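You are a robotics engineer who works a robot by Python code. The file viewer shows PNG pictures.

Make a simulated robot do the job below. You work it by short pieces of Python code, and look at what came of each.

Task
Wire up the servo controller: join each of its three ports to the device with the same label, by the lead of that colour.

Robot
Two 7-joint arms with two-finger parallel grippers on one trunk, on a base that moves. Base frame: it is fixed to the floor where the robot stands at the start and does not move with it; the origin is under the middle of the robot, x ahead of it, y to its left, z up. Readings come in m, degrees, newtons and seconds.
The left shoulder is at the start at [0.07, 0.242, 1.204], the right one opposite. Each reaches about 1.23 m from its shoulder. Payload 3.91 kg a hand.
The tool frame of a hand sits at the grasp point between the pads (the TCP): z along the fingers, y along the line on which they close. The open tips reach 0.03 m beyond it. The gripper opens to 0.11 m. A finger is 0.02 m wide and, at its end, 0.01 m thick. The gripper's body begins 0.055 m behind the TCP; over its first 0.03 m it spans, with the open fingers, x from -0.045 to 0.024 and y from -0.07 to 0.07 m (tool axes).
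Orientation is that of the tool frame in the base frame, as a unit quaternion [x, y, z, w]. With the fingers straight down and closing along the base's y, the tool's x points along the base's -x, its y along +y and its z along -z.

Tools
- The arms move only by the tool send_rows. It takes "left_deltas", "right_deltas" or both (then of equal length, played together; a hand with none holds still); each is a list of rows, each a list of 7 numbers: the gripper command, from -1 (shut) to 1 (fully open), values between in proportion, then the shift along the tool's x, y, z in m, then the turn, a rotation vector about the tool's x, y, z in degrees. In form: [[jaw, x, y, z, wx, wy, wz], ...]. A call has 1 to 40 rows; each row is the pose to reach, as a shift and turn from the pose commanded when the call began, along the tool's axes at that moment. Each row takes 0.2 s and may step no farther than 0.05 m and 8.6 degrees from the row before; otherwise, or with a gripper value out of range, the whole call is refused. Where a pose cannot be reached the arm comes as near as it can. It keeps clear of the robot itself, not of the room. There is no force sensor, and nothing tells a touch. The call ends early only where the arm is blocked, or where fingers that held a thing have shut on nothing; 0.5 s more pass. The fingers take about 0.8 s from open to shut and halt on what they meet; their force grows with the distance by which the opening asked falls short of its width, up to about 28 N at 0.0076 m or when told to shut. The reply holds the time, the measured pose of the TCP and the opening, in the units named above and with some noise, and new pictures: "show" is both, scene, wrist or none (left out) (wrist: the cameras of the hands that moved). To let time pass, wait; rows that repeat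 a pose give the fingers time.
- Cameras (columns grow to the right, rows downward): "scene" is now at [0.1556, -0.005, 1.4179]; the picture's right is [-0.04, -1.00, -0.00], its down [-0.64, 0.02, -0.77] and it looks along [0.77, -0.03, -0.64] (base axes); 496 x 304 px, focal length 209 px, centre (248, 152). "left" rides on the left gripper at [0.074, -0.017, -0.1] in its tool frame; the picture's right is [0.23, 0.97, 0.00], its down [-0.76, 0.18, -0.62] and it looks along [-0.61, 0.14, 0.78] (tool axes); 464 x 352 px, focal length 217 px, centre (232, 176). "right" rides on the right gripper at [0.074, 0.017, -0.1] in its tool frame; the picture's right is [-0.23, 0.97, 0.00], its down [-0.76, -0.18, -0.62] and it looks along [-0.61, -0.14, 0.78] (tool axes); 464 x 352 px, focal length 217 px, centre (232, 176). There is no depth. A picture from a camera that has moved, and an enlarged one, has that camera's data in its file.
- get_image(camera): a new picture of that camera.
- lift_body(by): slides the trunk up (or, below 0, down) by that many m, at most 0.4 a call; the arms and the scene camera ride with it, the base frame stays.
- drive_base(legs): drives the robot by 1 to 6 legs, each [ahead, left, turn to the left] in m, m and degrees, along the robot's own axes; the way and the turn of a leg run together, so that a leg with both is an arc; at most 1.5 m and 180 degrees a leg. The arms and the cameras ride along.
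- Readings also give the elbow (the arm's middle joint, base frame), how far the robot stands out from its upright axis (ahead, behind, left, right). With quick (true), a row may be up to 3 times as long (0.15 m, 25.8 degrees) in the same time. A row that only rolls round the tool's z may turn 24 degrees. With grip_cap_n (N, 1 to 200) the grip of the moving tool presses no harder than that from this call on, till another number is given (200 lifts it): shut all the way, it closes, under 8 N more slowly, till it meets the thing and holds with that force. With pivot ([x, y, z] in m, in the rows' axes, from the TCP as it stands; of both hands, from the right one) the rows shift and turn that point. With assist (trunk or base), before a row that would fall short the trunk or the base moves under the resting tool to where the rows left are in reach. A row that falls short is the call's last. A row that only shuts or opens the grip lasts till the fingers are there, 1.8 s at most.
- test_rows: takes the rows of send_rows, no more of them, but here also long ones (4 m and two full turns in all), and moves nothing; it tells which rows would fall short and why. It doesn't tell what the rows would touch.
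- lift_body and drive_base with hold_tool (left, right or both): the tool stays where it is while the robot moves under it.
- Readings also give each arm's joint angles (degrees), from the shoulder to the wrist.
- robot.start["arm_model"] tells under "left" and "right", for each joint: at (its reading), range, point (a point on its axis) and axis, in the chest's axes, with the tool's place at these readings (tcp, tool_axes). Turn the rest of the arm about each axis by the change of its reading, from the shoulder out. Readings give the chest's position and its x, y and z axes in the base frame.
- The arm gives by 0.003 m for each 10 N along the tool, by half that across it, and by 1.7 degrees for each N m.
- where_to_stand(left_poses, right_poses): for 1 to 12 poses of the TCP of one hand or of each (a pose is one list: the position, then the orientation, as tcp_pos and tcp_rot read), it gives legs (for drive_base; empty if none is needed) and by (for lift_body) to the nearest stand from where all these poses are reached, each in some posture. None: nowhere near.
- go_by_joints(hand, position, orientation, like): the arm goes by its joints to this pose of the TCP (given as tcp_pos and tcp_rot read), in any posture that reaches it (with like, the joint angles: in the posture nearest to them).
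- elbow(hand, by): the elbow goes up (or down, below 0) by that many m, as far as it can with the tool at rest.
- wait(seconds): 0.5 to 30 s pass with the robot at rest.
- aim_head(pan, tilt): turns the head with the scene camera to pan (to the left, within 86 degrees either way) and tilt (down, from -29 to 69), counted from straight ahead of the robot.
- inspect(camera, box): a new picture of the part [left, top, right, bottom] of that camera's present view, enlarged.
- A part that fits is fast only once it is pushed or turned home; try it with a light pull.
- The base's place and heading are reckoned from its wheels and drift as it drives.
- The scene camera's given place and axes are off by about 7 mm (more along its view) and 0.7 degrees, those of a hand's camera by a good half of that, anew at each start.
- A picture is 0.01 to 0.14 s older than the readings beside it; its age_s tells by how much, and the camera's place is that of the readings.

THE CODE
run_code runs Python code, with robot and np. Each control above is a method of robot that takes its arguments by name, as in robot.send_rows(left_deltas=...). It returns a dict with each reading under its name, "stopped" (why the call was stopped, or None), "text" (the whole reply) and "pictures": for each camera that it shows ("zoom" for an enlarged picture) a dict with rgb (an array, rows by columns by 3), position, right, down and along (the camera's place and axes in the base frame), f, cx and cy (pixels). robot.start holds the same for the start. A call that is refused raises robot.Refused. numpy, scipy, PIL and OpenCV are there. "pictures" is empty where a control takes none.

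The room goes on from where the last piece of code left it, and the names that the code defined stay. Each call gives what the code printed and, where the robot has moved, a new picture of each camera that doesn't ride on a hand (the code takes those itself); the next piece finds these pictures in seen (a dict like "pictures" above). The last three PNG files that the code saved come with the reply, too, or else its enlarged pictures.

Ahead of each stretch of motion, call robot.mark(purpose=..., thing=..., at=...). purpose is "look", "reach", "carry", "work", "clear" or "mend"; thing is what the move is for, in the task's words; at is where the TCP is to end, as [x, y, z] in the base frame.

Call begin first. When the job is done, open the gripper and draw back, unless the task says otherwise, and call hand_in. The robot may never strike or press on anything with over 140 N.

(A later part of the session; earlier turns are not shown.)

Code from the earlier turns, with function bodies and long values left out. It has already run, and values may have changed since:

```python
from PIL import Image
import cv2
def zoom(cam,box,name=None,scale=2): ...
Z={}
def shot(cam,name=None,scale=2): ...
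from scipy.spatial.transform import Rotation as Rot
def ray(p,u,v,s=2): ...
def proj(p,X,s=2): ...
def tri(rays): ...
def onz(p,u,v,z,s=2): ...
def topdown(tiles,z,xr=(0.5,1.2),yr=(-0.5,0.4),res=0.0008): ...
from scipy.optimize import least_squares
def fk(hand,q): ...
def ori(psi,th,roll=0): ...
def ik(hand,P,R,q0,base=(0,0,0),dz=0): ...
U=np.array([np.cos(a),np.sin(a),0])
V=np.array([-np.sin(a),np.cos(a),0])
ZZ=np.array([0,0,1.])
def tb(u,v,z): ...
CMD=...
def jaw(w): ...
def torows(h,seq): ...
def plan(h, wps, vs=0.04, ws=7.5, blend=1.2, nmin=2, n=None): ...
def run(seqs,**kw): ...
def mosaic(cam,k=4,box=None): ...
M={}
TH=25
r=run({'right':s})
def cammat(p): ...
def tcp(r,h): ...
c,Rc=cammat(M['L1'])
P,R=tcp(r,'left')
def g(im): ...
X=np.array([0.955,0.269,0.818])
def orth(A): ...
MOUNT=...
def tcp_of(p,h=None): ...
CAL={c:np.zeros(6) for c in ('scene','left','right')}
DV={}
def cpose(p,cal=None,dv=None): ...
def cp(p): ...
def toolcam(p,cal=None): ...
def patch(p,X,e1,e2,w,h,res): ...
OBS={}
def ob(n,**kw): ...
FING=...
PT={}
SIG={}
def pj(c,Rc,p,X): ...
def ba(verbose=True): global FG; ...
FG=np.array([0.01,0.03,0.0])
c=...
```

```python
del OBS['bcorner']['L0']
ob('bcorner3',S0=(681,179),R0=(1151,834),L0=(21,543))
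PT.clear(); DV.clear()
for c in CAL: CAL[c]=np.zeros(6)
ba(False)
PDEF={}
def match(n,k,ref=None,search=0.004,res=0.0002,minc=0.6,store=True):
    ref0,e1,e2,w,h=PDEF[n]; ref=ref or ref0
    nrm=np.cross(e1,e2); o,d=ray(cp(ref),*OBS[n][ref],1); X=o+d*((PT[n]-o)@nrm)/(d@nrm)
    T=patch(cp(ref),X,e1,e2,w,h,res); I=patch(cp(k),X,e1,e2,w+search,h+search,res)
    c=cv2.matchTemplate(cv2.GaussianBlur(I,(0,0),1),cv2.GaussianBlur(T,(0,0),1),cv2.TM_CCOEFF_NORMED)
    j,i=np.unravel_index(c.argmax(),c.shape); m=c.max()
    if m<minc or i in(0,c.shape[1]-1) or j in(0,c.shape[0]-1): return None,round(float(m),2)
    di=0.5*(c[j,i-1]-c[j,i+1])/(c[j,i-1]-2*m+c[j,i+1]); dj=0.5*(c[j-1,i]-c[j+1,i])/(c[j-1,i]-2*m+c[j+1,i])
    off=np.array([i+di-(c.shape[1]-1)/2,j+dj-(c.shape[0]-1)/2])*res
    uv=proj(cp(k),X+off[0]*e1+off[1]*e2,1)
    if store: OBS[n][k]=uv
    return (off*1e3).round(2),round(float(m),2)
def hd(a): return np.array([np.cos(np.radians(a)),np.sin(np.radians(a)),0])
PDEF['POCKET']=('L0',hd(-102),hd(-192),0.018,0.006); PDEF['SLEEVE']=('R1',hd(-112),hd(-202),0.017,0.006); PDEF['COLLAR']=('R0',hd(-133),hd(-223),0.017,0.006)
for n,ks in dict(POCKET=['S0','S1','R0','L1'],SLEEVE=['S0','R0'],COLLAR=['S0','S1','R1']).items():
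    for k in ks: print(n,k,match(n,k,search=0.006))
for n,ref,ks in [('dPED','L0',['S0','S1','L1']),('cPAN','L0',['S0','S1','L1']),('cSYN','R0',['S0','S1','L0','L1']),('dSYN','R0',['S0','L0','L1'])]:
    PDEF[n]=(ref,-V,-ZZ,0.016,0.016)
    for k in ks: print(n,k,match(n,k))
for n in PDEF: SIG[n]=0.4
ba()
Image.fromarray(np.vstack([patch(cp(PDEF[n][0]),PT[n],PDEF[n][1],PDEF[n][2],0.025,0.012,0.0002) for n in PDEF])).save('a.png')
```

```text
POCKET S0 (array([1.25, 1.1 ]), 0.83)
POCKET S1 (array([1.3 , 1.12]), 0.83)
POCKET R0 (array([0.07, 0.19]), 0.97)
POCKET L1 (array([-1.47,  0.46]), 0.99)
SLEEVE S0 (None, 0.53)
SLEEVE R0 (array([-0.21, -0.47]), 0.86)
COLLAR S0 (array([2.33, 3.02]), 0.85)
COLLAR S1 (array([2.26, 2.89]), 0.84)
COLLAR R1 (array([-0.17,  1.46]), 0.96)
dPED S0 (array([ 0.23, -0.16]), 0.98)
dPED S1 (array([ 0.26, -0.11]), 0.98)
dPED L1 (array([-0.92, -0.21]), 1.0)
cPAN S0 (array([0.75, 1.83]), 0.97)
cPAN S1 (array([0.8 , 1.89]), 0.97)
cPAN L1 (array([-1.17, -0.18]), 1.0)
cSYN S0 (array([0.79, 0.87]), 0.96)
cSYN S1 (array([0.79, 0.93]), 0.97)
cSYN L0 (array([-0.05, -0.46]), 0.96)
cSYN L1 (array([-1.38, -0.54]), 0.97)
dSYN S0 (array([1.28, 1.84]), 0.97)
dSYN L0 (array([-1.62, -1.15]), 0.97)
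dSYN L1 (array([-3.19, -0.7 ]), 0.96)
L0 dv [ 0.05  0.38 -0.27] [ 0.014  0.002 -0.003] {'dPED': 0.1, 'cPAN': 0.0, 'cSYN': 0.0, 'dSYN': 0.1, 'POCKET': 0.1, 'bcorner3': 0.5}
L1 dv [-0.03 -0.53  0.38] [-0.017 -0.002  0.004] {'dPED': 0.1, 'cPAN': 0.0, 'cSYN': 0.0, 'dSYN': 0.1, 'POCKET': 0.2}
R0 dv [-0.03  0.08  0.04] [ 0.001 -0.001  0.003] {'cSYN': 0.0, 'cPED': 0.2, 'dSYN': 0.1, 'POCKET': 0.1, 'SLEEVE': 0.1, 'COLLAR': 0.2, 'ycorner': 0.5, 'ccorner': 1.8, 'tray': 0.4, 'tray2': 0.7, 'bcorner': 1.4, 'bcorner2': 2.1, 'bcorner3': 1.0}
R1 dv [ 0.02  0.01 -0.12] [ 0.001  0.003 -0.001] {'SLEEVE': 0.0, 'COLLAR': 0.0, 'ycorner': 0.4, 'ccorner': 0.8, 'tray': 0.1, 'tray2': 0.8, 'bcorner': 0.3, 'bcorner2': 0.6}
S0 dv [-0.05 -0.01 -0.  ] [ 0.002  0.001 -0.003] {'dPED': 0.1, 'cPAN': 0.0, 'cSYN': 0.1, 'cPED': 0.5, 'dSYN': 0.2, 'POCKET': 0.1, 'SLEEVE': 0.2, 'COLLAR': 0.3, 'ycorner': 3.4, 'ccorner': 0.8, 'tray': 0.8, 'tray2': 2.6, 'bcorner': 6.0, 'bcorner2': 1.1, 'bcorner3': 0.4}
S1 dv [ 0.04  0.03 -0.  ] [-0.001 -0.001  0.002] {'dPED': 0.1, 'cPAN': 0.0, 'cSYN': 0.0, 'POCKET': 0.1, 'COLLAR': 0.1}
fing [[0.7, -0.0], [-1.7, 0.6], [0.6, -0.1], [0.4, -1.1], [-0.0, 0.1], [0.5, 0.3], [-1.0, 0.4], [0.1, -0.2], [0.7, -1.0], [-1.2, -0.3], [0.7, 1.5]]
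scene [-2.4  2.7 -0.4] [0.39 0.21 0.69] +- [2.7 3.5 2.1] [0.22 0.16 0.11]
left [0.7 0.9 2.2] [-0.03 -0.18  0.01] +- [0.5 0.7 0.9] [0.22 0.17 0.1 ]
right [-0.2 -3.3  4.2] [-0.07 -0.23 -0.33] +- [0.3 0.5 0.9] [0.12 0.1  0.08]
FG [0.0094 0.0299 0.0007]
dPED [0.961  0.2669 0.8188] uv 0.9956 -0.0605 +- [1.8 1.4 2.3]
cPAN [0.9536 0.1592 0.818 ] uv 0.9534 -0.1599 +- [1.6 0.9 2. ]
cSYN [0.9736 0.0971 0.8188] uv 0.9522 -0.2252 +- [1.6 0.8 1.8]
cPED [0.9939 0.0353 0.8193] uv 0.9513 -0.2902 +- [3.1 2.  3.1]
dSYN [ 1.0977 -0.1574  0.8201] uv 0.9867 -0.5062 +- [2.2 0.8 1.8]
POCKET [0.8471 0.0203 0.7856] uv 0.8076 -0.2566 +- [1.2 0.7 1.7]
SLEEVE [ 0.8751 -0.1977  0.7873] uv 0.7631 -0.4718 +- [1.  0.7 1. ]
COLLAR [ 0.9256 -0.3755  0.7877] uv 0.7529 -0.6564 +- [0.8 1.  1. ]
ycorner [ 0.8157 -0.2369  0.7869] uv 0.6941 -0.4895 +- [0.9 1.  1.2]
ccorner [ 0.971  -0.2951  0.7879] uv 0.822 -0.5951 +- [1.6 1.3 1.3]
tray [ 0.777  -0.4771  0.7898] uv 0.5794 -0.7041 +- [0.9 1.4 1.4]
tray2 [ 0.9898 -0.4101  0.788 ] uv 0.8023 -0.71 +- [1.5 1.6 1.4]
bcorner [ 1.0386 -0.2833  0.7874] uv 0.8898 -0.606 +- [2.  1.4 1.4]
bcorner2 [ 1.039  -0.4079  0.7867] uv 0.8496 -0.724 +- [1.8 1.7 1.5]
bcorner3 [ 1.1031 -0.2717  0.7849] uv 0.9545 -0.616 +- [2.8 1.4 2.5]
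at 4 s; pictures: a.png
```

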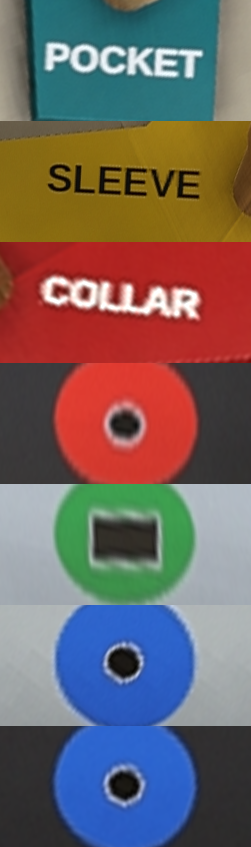

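```python
from scipy.spatial import ConvexHull
from scipy.ndimage import map_coordinates, gaussian_filter1d
SG=np.array([[a,b,c] for a in(-1,1) for b in(-1,1) for c in(-1,1)],float)
def colscore(rgb,col):
    x=rgb.astype(float); r_,g_,b_=x[...,0],x[...,1],x[...,2]; s=x.sum(-1)+30
    return {'r':(r_-np.maximum(g_,b_)),'g':(g_-np.maximum(r_,b_)),'b':(b_-g_)}[col]/s
def samp(im,pts): return np.stack([map_coordinates(im[...,c],[pts[...,1]-0.5,pts[...,0]-0.5],order=1,output=float) for c in range(3)],-1)
def hull(p,C,R,D,rr):
    uv=proj(p,C+(SG*(D/2-rr))@R.T,1); h=ConvexHull(uv).vertices; return uv,h
def raydist(p,uv,C,R,D,rr,seg):
    d=np.array(p['along'])+np.outer((uv[:,0]-p['cx'])/p['f'],p['right'])+np.outer((uv[:,1]-p['cy'])/p['f'],p['down'])
    K=C+(SG*(D/2-rr))@R.T; A=K[seg[:,0]]; B=K[seg[:,1]]; n=np.cross(B-A,d); n/=np.linalg.norm(n,axis=1)[:,None]
    return ((np.array(p['position'])-A)*n).sum(1)-rr
def edges(p,C,R,D,rr,col,srch=0.003,occ=None):
    uv,h=hull(p,C,R,D,rr); sc=p['f']/((C-p['position'])@p['along']); out=[];seg=[]
    tail=proj(p,C+np.outer(-np.linspace(D[0]/2,D[0]/2+0.02,20),R[:,0]),1)
    ts=np.arange(-max(srch*sc,4),max(srch*sc,4),0.25)
    for a,b in zip(h,np.roll(h,-1)):
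        e=uv[b]-uv[a]; L=np.linalg.norm(e); n=np.array([e[1],-e[0]])/L
        for t in np.linspace(0.05,0.95,int(np.clip(L/4,3,25))):
            q=uv[a]+t*e+n*rr*sc
            if np.min(np.linalg.norm(tail-q,axis=1))<0.0055*sc: continue
            if occ is not None and occ(q): continue
            pr=samp(p['rgb'],q+ts[:,None]*n); s=colscore(pr,col)
            if s[:6].mean()<0.12 or s[:6].mean()-s[-6:].mean()<0.08: continue
            gs=-gaussian_filter1d(s,4,order=1); i=gs.argmax()
            gm=np.linalg.norm(gaussian_filter1d(pr,3,axis=0,order=1),axis=1); lo=max(0,i-8); i=lo+gm[lo:i+9].argmax()
            out.append(q+ts[i]*n); seg.append((a,b))
    return np.array(out).reshape(-1,2),np.array(seg,int).reshape(-1,2)
def ypr(a): return Rot.from_euler('ZYX',a,degrees=True).as_matrix()
DIM=np.array([0.03,0.018,0.016]); RR=0.002
def fitplug(ps,C,ang,col,free='xyzY',D=None,srch=(0.005,0.003,0.0015,0.001),occ=None,R0=np.eye(3),pri=None):
    x=np.r_[C,ang,DIM if D is None else D].astype(float); idx=['xyzYPRLWH'.index(c) for c in free]; xi=x.copy()
    for sr in srch:
        E=[edges(p,x[:3],R0@ypr(x[3:6]),x[6:],RR,col,sr,occ) for p in ps]
        def f(y):
            z=x.copy(); z[idx]=y
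            res=[raydist(p,e[0],z[:3],R0@ypr(z[3:6]),z[6:],RR,e[1])*p['f']/np.linalg.norm(x[:3]-p['position']) for p,e in zip(ps,E) if len(e[0])]
            if pri: res.append(np.array([(z['xyzYPRLWH'.index(c)]-xi['xyzYPRLWH'.index(c)])/s for c,s in pri.items()]))
            return np.concatenate(res)
        s=least_squares(f,x[idx],x_scale=np.array([1e-3]*3+[1]*3+[1e-3]*3)[idx],loss='soft_l1',f_scale=0.7); x[idx]=s.x
    print('fit',col,x[:3],x[3:6].round(2),(x[6:]*1e3).round(2),'n',[len(e[0]) for e in E],'med px',np.median(abs(s.fun)).round(2))
    return x,E
def drawplug(p,x,E=None,size=500,R0=np.eye(3),half=0.03):
    C,R,D=x[:3],R0@ypr(x[3:6]),x[6:]; c=proj(p,C,1); hw=half*p['f']/((C-p['position'])@p['along']); k=size/2/hw
    im=cv2.warpAffine(p['rgb'],np.array([[k,0,size/2-k*(c[0]-.5)-.5],[0,k,size/2-k*(c[1]-.5)-.5]]),(size,size),flags=cv2.INTER_CUBIC)
    sp=np.random.RandomState(0).randn(200,3); sp*=RR/np.linalg.norm(sp,axis=1)[:,None]
    uv=(proj(p,((C+(SG*(D/2-RR))@R.T)[:,None]+sp).reshape(-1,3),1)-c)*k+size/2-.5
    cv2.polylines(im,[np.int32(uv[ConvexHull(uv).vertices]*16)],True,(255,255,0),1,cv2.LINE_AA,4)
    if E is not None:
        for q in (E[0]-c)*k+size/2: cv2.circle(im,(int(q[0]),int(q[1])),1,(255,0,255),-1)
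    return im
def cz(p,k):
    p=dict(p); p['cam']=M[k]['cam']; p['key']=k; return cp(p)
ps=[cz(Z['g1'],'R1'),cp('R0'),cz(Z['b'],'S0')]
C0=tri([ray(ps[0],455,360),ray(ps[1],1183,403,1),ray(ps[2],528,314)]); print(C0)
xg,E=fitplug(ps,C0[0],[-71,0,0],'g','xyzYLWH')
row1=np.hstack([drawplug(p,xg,e) for p,e in zip(ps,E)])
xg2,E=fitplug(ps,xg[:3],xg[3:6],'g','xyzYPRLWH',D=xg[6:])
ps=[cp('R1'),cp('R0'),cz(Z['b'],'S0')]
xr,E=fitplug(ps,tri([ray(ps[0],879,650,1),ray(ps[1],1013,430,1)])[0],[-71,0,0],'r','xyzYLWH')
row2=np.hstack([drawplug(p,xr,e) for p,e in zip(ps,E)])
xb,E=fitplug(ps,tri([ray(ps[0],1057,706,1),ray(ps[1],965,552,1)])[0],[-71,0,0],'b','xyzYLWH')
Image.fromarray(np.vstack([row1,row2])).save('a.png')
```

```text
(array([ 0.7553, -0.2313,  0.7883]), [0.0004, 0.0004, 0.0002])
fit g [ 0.7555 -0.2314  0.7882] [-72.24   0.     0.  ] [27.72 15.55 14.24] n [94, 32, 24] med px 0.35
fit g [ 0.7556 -0.2315  0.7882] [-72.5    0.35  -1.45] [27.53 15.73 14.4 ] n [93, 32, 22] med px 0.41
fit r [ 0.7497 -0.3246  0.7882] [-71.47   0.     0.  ] [27.69 15.88 14.15] n [42, 31, 24] med px 0.19
fit b [ 0.8193 -0.3659  0.7883] [-72.56   0.     0.  ] [27.63 15.84 14.09] n [31, 28, 23] med px 0.35
at 4 s; pictures: a.png
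```

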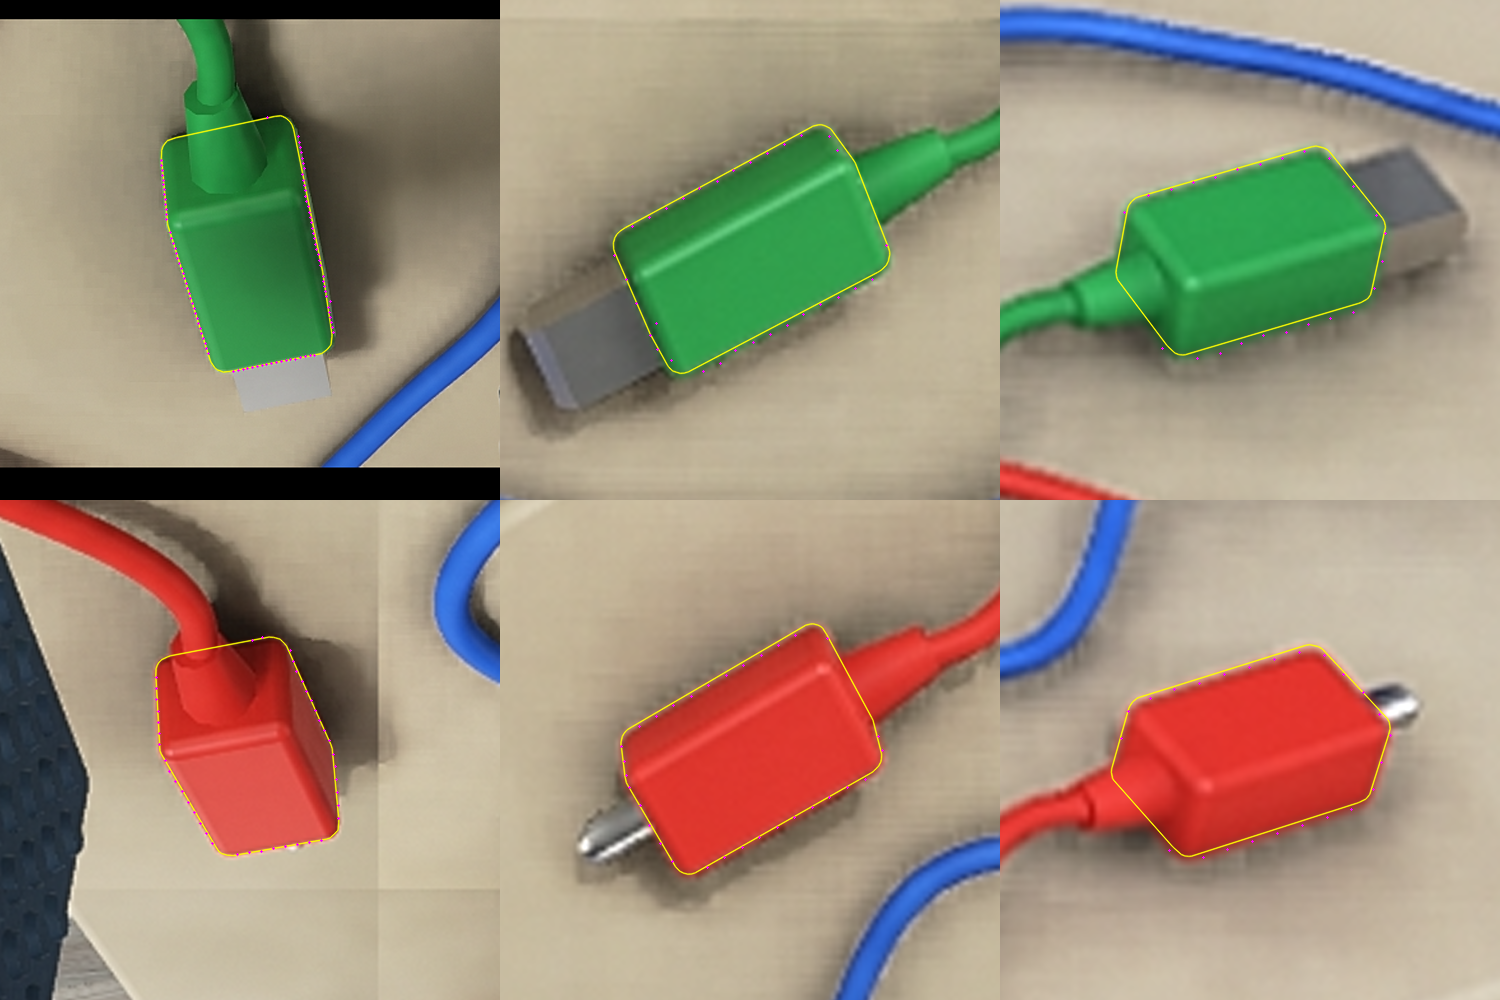

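```python
DIM=np.array([0.0279,0.0159,0.0141]); ZT=0.7812
def sync(h,k,usedv=True):
    P,R=tcp_of(M[k]); dv=DV.get(k)
    if dv is not None and usedv:
        c=M[k]['position']; Rv=Rot.from_rotvec(dv[3:]).as_matrix(); P=c+dv[:3]+Rv@(P-c); R=Rv@R
    print('sync',h,((P-CMD[h][0])*1e3).round(2),Rot.from_matrix(R@CMD[h][1].T).as_rotvec(degrees=True).round(2))
    CMD[h][0]=P; CMD[h][1]=R
def grasp_pose(C,psi):
    P=np.array(C)-0.013*hd(psi); P[2]=ZT+0.0327; return P,ori(psi,TH)
BOX={'right':[197,116,275,175],'left':[189,112,267,171]}
def closeup(h,k):
    p=zoom(h,BOX[h]); p['cam']=h; p['key']=k; return p
sync('right','R1')
Pg,Rg=grasp_pose(xg[:3],-72.2)
robot.mark(purpose='reach',thing='right plug of the green PANEL lead',at=Pg.tolist())
r=run({'right':plan('right',[(Pg-0.02*Rg[:,2],Rg,jaw(0.038)),(Pg,Rg,jaw(0.036))],vs=0.025)})
M['R2']=mosaic('right',4,[0,0,464,260]); Image.fromarray(M['R2']['rgb']).save('a.png')
sync('right','R2')
x,E=fitplug([cp('R2')],xg[:3],xg[3:6],'g','xyzY')
P,R=tcp_of(M['R2']); print('in tool',R.T@(x[:3]-P))
zoom('scene',[260,140,340,189],'b.png');
```

```text
sync right [-1.06  1.51  2.15] [ 0.04  0.04 -0.01]
right rows 5 t 5.3 pos [ 0.7502 -0.2192  0.8145] err mm [-1.3542 -0.1627  0.6   ] deg [-0.16  0.21 -0.19] w 0.0359 q [73.7, 41.8, -92.2, 105.8, -122.6, 99.6, -42.2]
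sync right [ 0.02 -2.09  0.37] [-0.3   0.22 -0.04]
fit g [ 0.7562 -0.2337  0.7869] [-73.73   0.     0.  ] [27.9 15.9 14.1] n [68] med px 0.49
in tool [-0.0004  0.0007  0.0304]
at 5 s; pictures: scene, a.png, b.png
```

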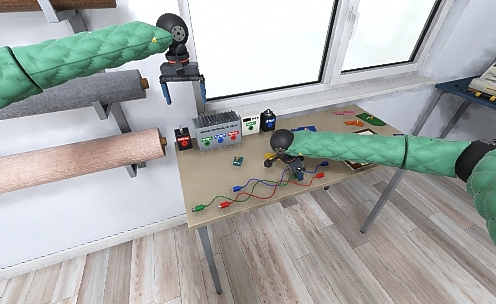

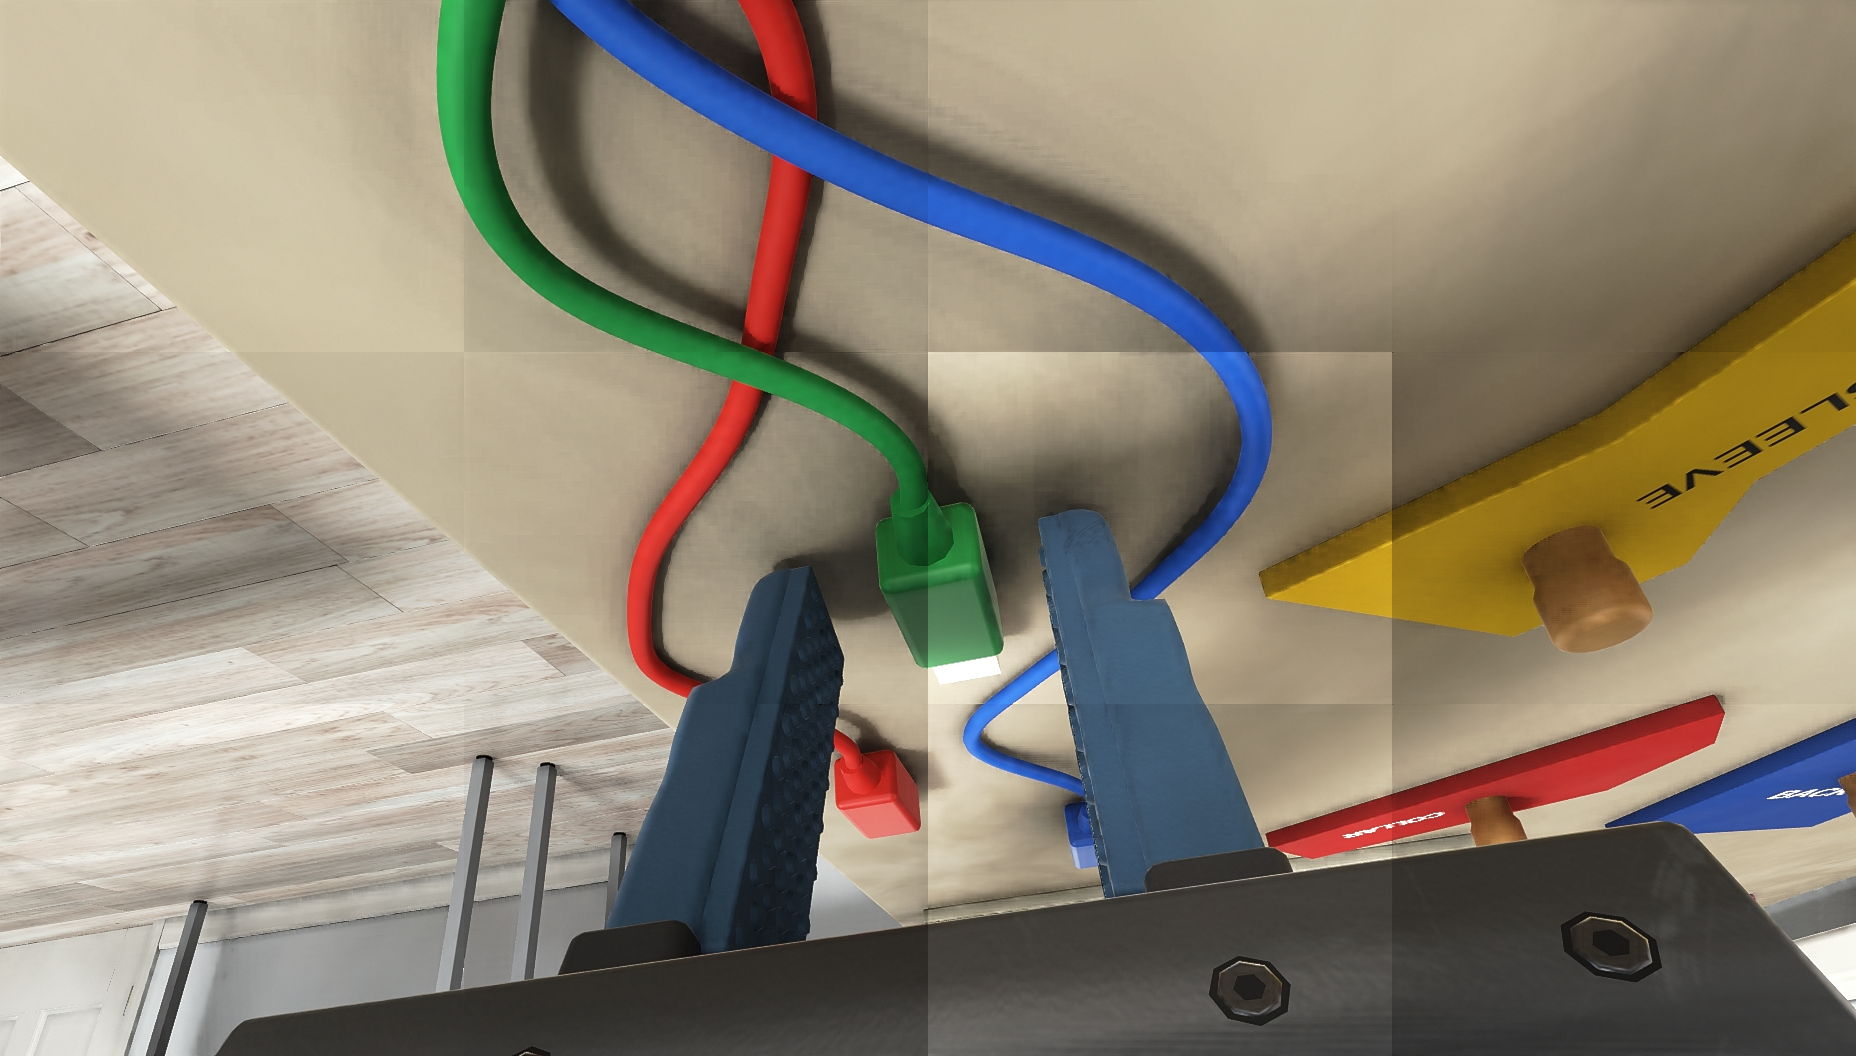

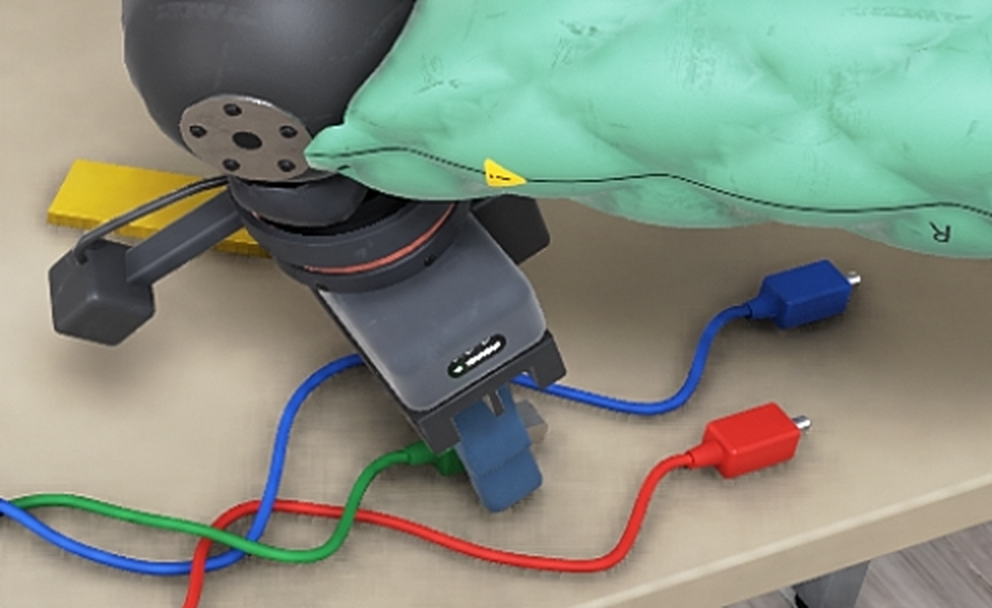

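```python
p=shot('right'); print(p['position'],M['R2']['position'],p['age_s'])
Z['g2']=closeup('right','R2')
Rp0=ori(0,TH).T   # plug axes in the tool frame
xo,E=fitplug([toolcam(Z['g2'])],[0,0,0.03],[0,0,0],'g','xyzY',R0=Rp0)
im0=drawplug(toolcam(Z['g2']),xo,E[0],700,Rp0,0.022)
P,R,_=CMD['right']
r=run({'right':[(P,R,-1),(P,R,-1)]})
Z['g3']=closeup('right','R3')
xh,E=fitplug([toolcam(Z['g3'])],[0,0,0.03],[0,0,0],'g','xyzY',R0=Rp0)
Image.fromarray(np.hstack([im0,drawplug(toolcam(Z['g3']),xh,E[0],700,Rp0,0.022)])).save('a.png')
```

```text
[ 0.7346 -0.1114  0.8734] [ 0.7346 -0.1114  0.8734] 0.122
fit g [-0.0005  0.0008  0.0305] [-1.13  0.    0.  ] [27.9 15.9 14.1] n [92] med px 0.53
right rows 2 t 6.2 pos [ 0.7507 -0.2199  0.8117] err mm [-0.8781  1.2306 -2.5727] deg [ 0.22 -0.04  0.02] w 0.0153 q [73.7, 41.8, -92.2, 105.8, -122.5, 99.6, -42.2]
fit g [ 0.0008 -0.0011  0.0276] [-6.41  0.    0.  ] [27.9 15.9 14.1] n [87] med px 0.86
at 6 s; pictures: scene, a.png
```

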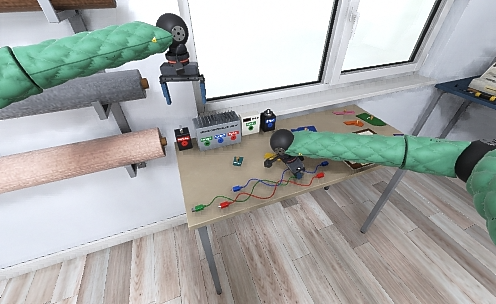

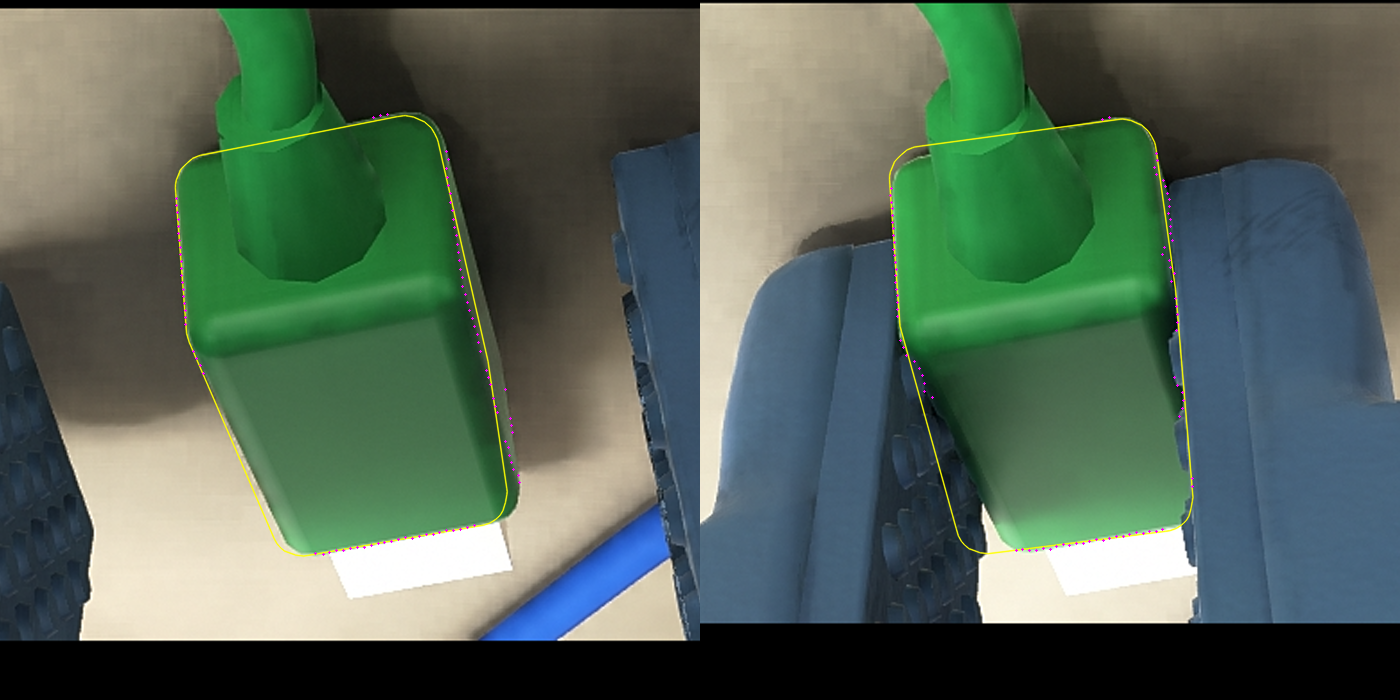

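```python
def edges(p,C,R,D,rr,col,srch=0.003,occ=None):
    uv,h=hull(p,C,R,D,rr); sc=p['f']/((C-p['position'])@p['along']); out=[];seg=[]
    tl=np.linspace(0,0.02,20); tail=proj(p,C+np.outer(-(D[0]/2+tl),R[:,0]),1); trad=np.interp(tl,[0,0.012,0.02],[0.0051,0.0038,0.0035])*sc
    ts=np.arange(-max(srch*sc,2.5),max(srch*sc,2.5),0.25); N=len(ts)
    for a,b in zip(h,np.roll(h,-1)):
        if occ is not None and occ(SG[a],SG[b]): continue
        e=uv[b]-uv[a]; L=np.linalg.norm(e); n=np.array([e[1],-e[0]])/L
        tt=np.linspace(0.0,1.0,int(np.clip(L/2,4,40))); Q=uv[a]+tt[:,None]*e+n*rr*sc
        ok=np.array([np.all(np.linalg.norm(tail-q,axis=1)>trad) for q in Q]); Q=Q[ok]; tt=tt[ok]
        if len(Q)<2: continue
        pr=samp(p['rgb'],Q[:,None]+ts[:,None]*n)
        gm=np.linalg.norm(gaussian_filter1d(np.sqrt(pr+10),3,axis=1,order=1),axis=2)
        if srch>0.0012: gm=np.maximum(0,-gaussian_filter1d(colscore(pr,col),5,axis=1,order=1))
        gm=gm/(gm.max(1,keepdims=True)+0.3*np.median(gm.max(1))+1e-9)
        best=(-1,None)
        for sl in np.linspace(-1,1,21)*min(N/2,L*0.15*4):
            ii=np.clip(np.round(np.arange(N)[None]+sl*(tt[:,None]-.5)).astype(int),0,N-1)
            sc_=np.take_along_axis(gm,ii,1).sum(0); j=sc_.argmax()
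            if sc_[j]>best[0]: best=(sc_[j],ii[:,j])
        for q,i,gg in zip(Q,best[1],gm):
            lo=max(0,i-4); i2=lo+gg[lo:i+5].argmax()
            if gg[i2]>0.25: out.append(q+ts[i2]*n); seg.append((a,b))
    return np.array(out).reshape(-1,2),np.array(seg,int).reshape(-1,2)
RR=0.0018
ps=[cz(Z['g1'],'R1'),cp('R0'),cz(Z['b'],'S0')]
xg,E=fitplug(ps,xg[:3],[-72,0,0],'g','xyzYLWH',srch=(0.001,0.0007))
DIM=np.array([0.028,0.016,0.014])
xo,E=fitplug([toolcam(Z['g2'])],xo[:3],[0,0,0],'g','xyzY',R0=Rp0,srch=(0.001,0.001,0.0007))
fitplug([toolcam(Z['g2'])],xo[:3],[0,0,0],'g','xyzYPR',R0=Rp0,srch=(0.001,0.001,0.0007))
fitplug([toolcam(Z['g2'])],xo[:3],[0,0,0],'g','xyzYLH',R0=Rp0,srch=(0.001,0.001,0.0007))
fitplug([cz(Z['g2'],'R2')],xg[:3]+[0,-0.001,0],[-72,0,0],'g','xyzY',srch=(0.002,0.001,0.001,0.0007))
fitplug([cz(Z['g1'],'R1')],xg[:3],[-72,0,0],'g','xyzY',srch=(0.001,0.001,0.0007))
im0=drawplug(toolcam(Z['g2']),xo,E[0],700,Rp0,0.022)
occR=lambda a,b: a[1]>0 and b[1]>0
occL=lambda a,b: a[1]<0 and b[1]<0
xh,E=fitplug([toolcam(Z['g3'])],xo[:3]*[1,0,1],[0,0,0],'g','xyzY',R0=Rp0,srch=(0.001,0.0007,0.0005),occ=occR)
Image.fromarray(np.hstack([im0,drawplug(toolcam(Z['g3']),xh,E[0],700,Rp0,0.022)])).save('a.png')
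print(tcp_of(Z['g2'])[0],tcp_of(Z['g3'])[0])
```

```text
fit g [ 0.7557 -0.2314  0.7881] [-72.51   0.     0.  ] [27.72 15.87 14.09] n [181, 66, 50] med px 0.41
fit g [0.     0.0013 0.0299] [0.29 0.   0.  ] [28. 16. 14.] n [208] med px 0.25
fit g [0.0001 0.0014 0.0296] [0.19 0.75 0.22] [28. 16. 14.] n [210] med px 0.18
fit g [0.0004 0.0014 0.0291] [0.15 0.   0.  ] [27.86 16.   13.73] n [208] med px 0.17
fit g [ 0.7566 -0.233   0.7872] [-71.93   0.     0.  ] [28. 16. 14.] n [211] med px 0.22
fit g [ 0.7559 -0.2322  0.7873] [-72.59   0.     0.  ] [28. 16. 14.] n [181] med px 0.31
fit g [-0.0003 -0.0001  0.0294] [0.25 0.   0.  ] [28. 16. 14.] n [125] med px 0.56
[ 0.7516 -0.2211  0.8143] [ 0.7508 -0.2202  0.8136]
at 6 s; pictures: a.png
```

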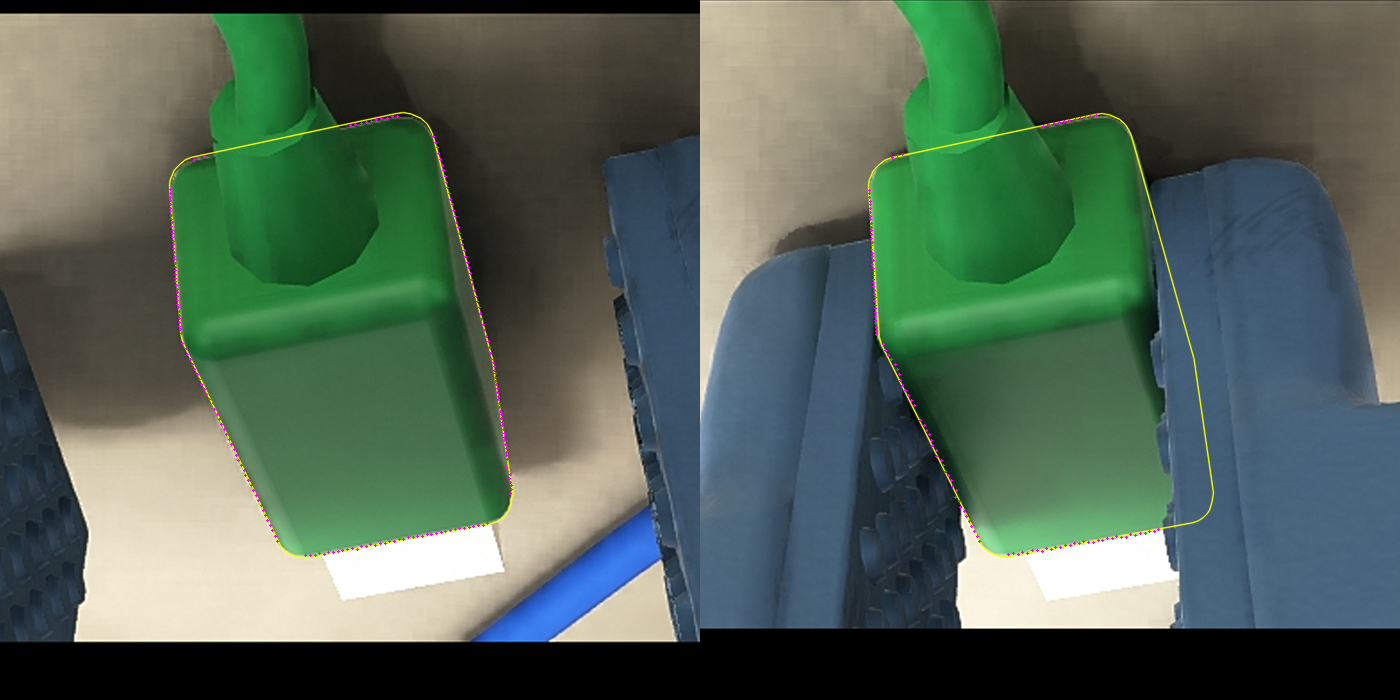

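```python
DIM=np.array([0.0278,0.01595,0.0138])
S=onz(cz(Z['d'],'S0'),376.5,416,0.819); print(S,S@U,S@V)
R19=ori(19,TH)
def tcp_for(tip,R,xh):   # TCP that puts the plug's front-face centre at 'tip'
    return np.array(tip)-R@(xh[:3]+Rp0@ypr(xh[3:6])@[0.014,0,0])
Pe=tcp_for(S-0.07*U+0.035*ZZ,R19,xh); print(Pe,Pe@U,Pe@V)
P,R,_=CMD['right']
robot.mark(purpose='carry',thing='green lead plug to the PANEL device',at=tcp_for(S,R19,xh).tolist())
s=plan('right',[(P+0.05*ZZ+0.01*V,ori(-60,TH),-1),(tb(0.76,-0.41,0.90),ori(-20,TH),-1),(Pe,R19,-1)],vs=0.03,ws=7)
r=run({'right':s})
M['R4']=mosaic('right',4,[0,0,464,260]); Image.fromarray(M['R4']['rgb']).save('a.png')
M['S4']=mosaic('scene',4,[140,85,380,235]); Image.fromarray(M['S4']['rgb']).save('b.png')
M['L4']=mosaic('left',4,[0,0,340,170]); Image.fromarray(M['L4']['rgb']).save('c.png')
```

```text
[ 1.0762 -0.0544  0.819 ] 0.9999025254396792 -0.4018000629404813
[ 0.9848 -0.0858  0.8805] 0.9031843766616571 -0.401766844719149
right rows 15 t 9.7 pos [ 0.9842 -0.0839  0.8804] err mm [-0.5801  1.9299 -0.0546] deg [ 0.31 -0.26  0.05] w 0.0152 q [81.9, 29.1, -92.3, 79.7, -111.3, 61.1, -142.9]
at 10 s; pictures: scene, a.png, b.png, c.png
```

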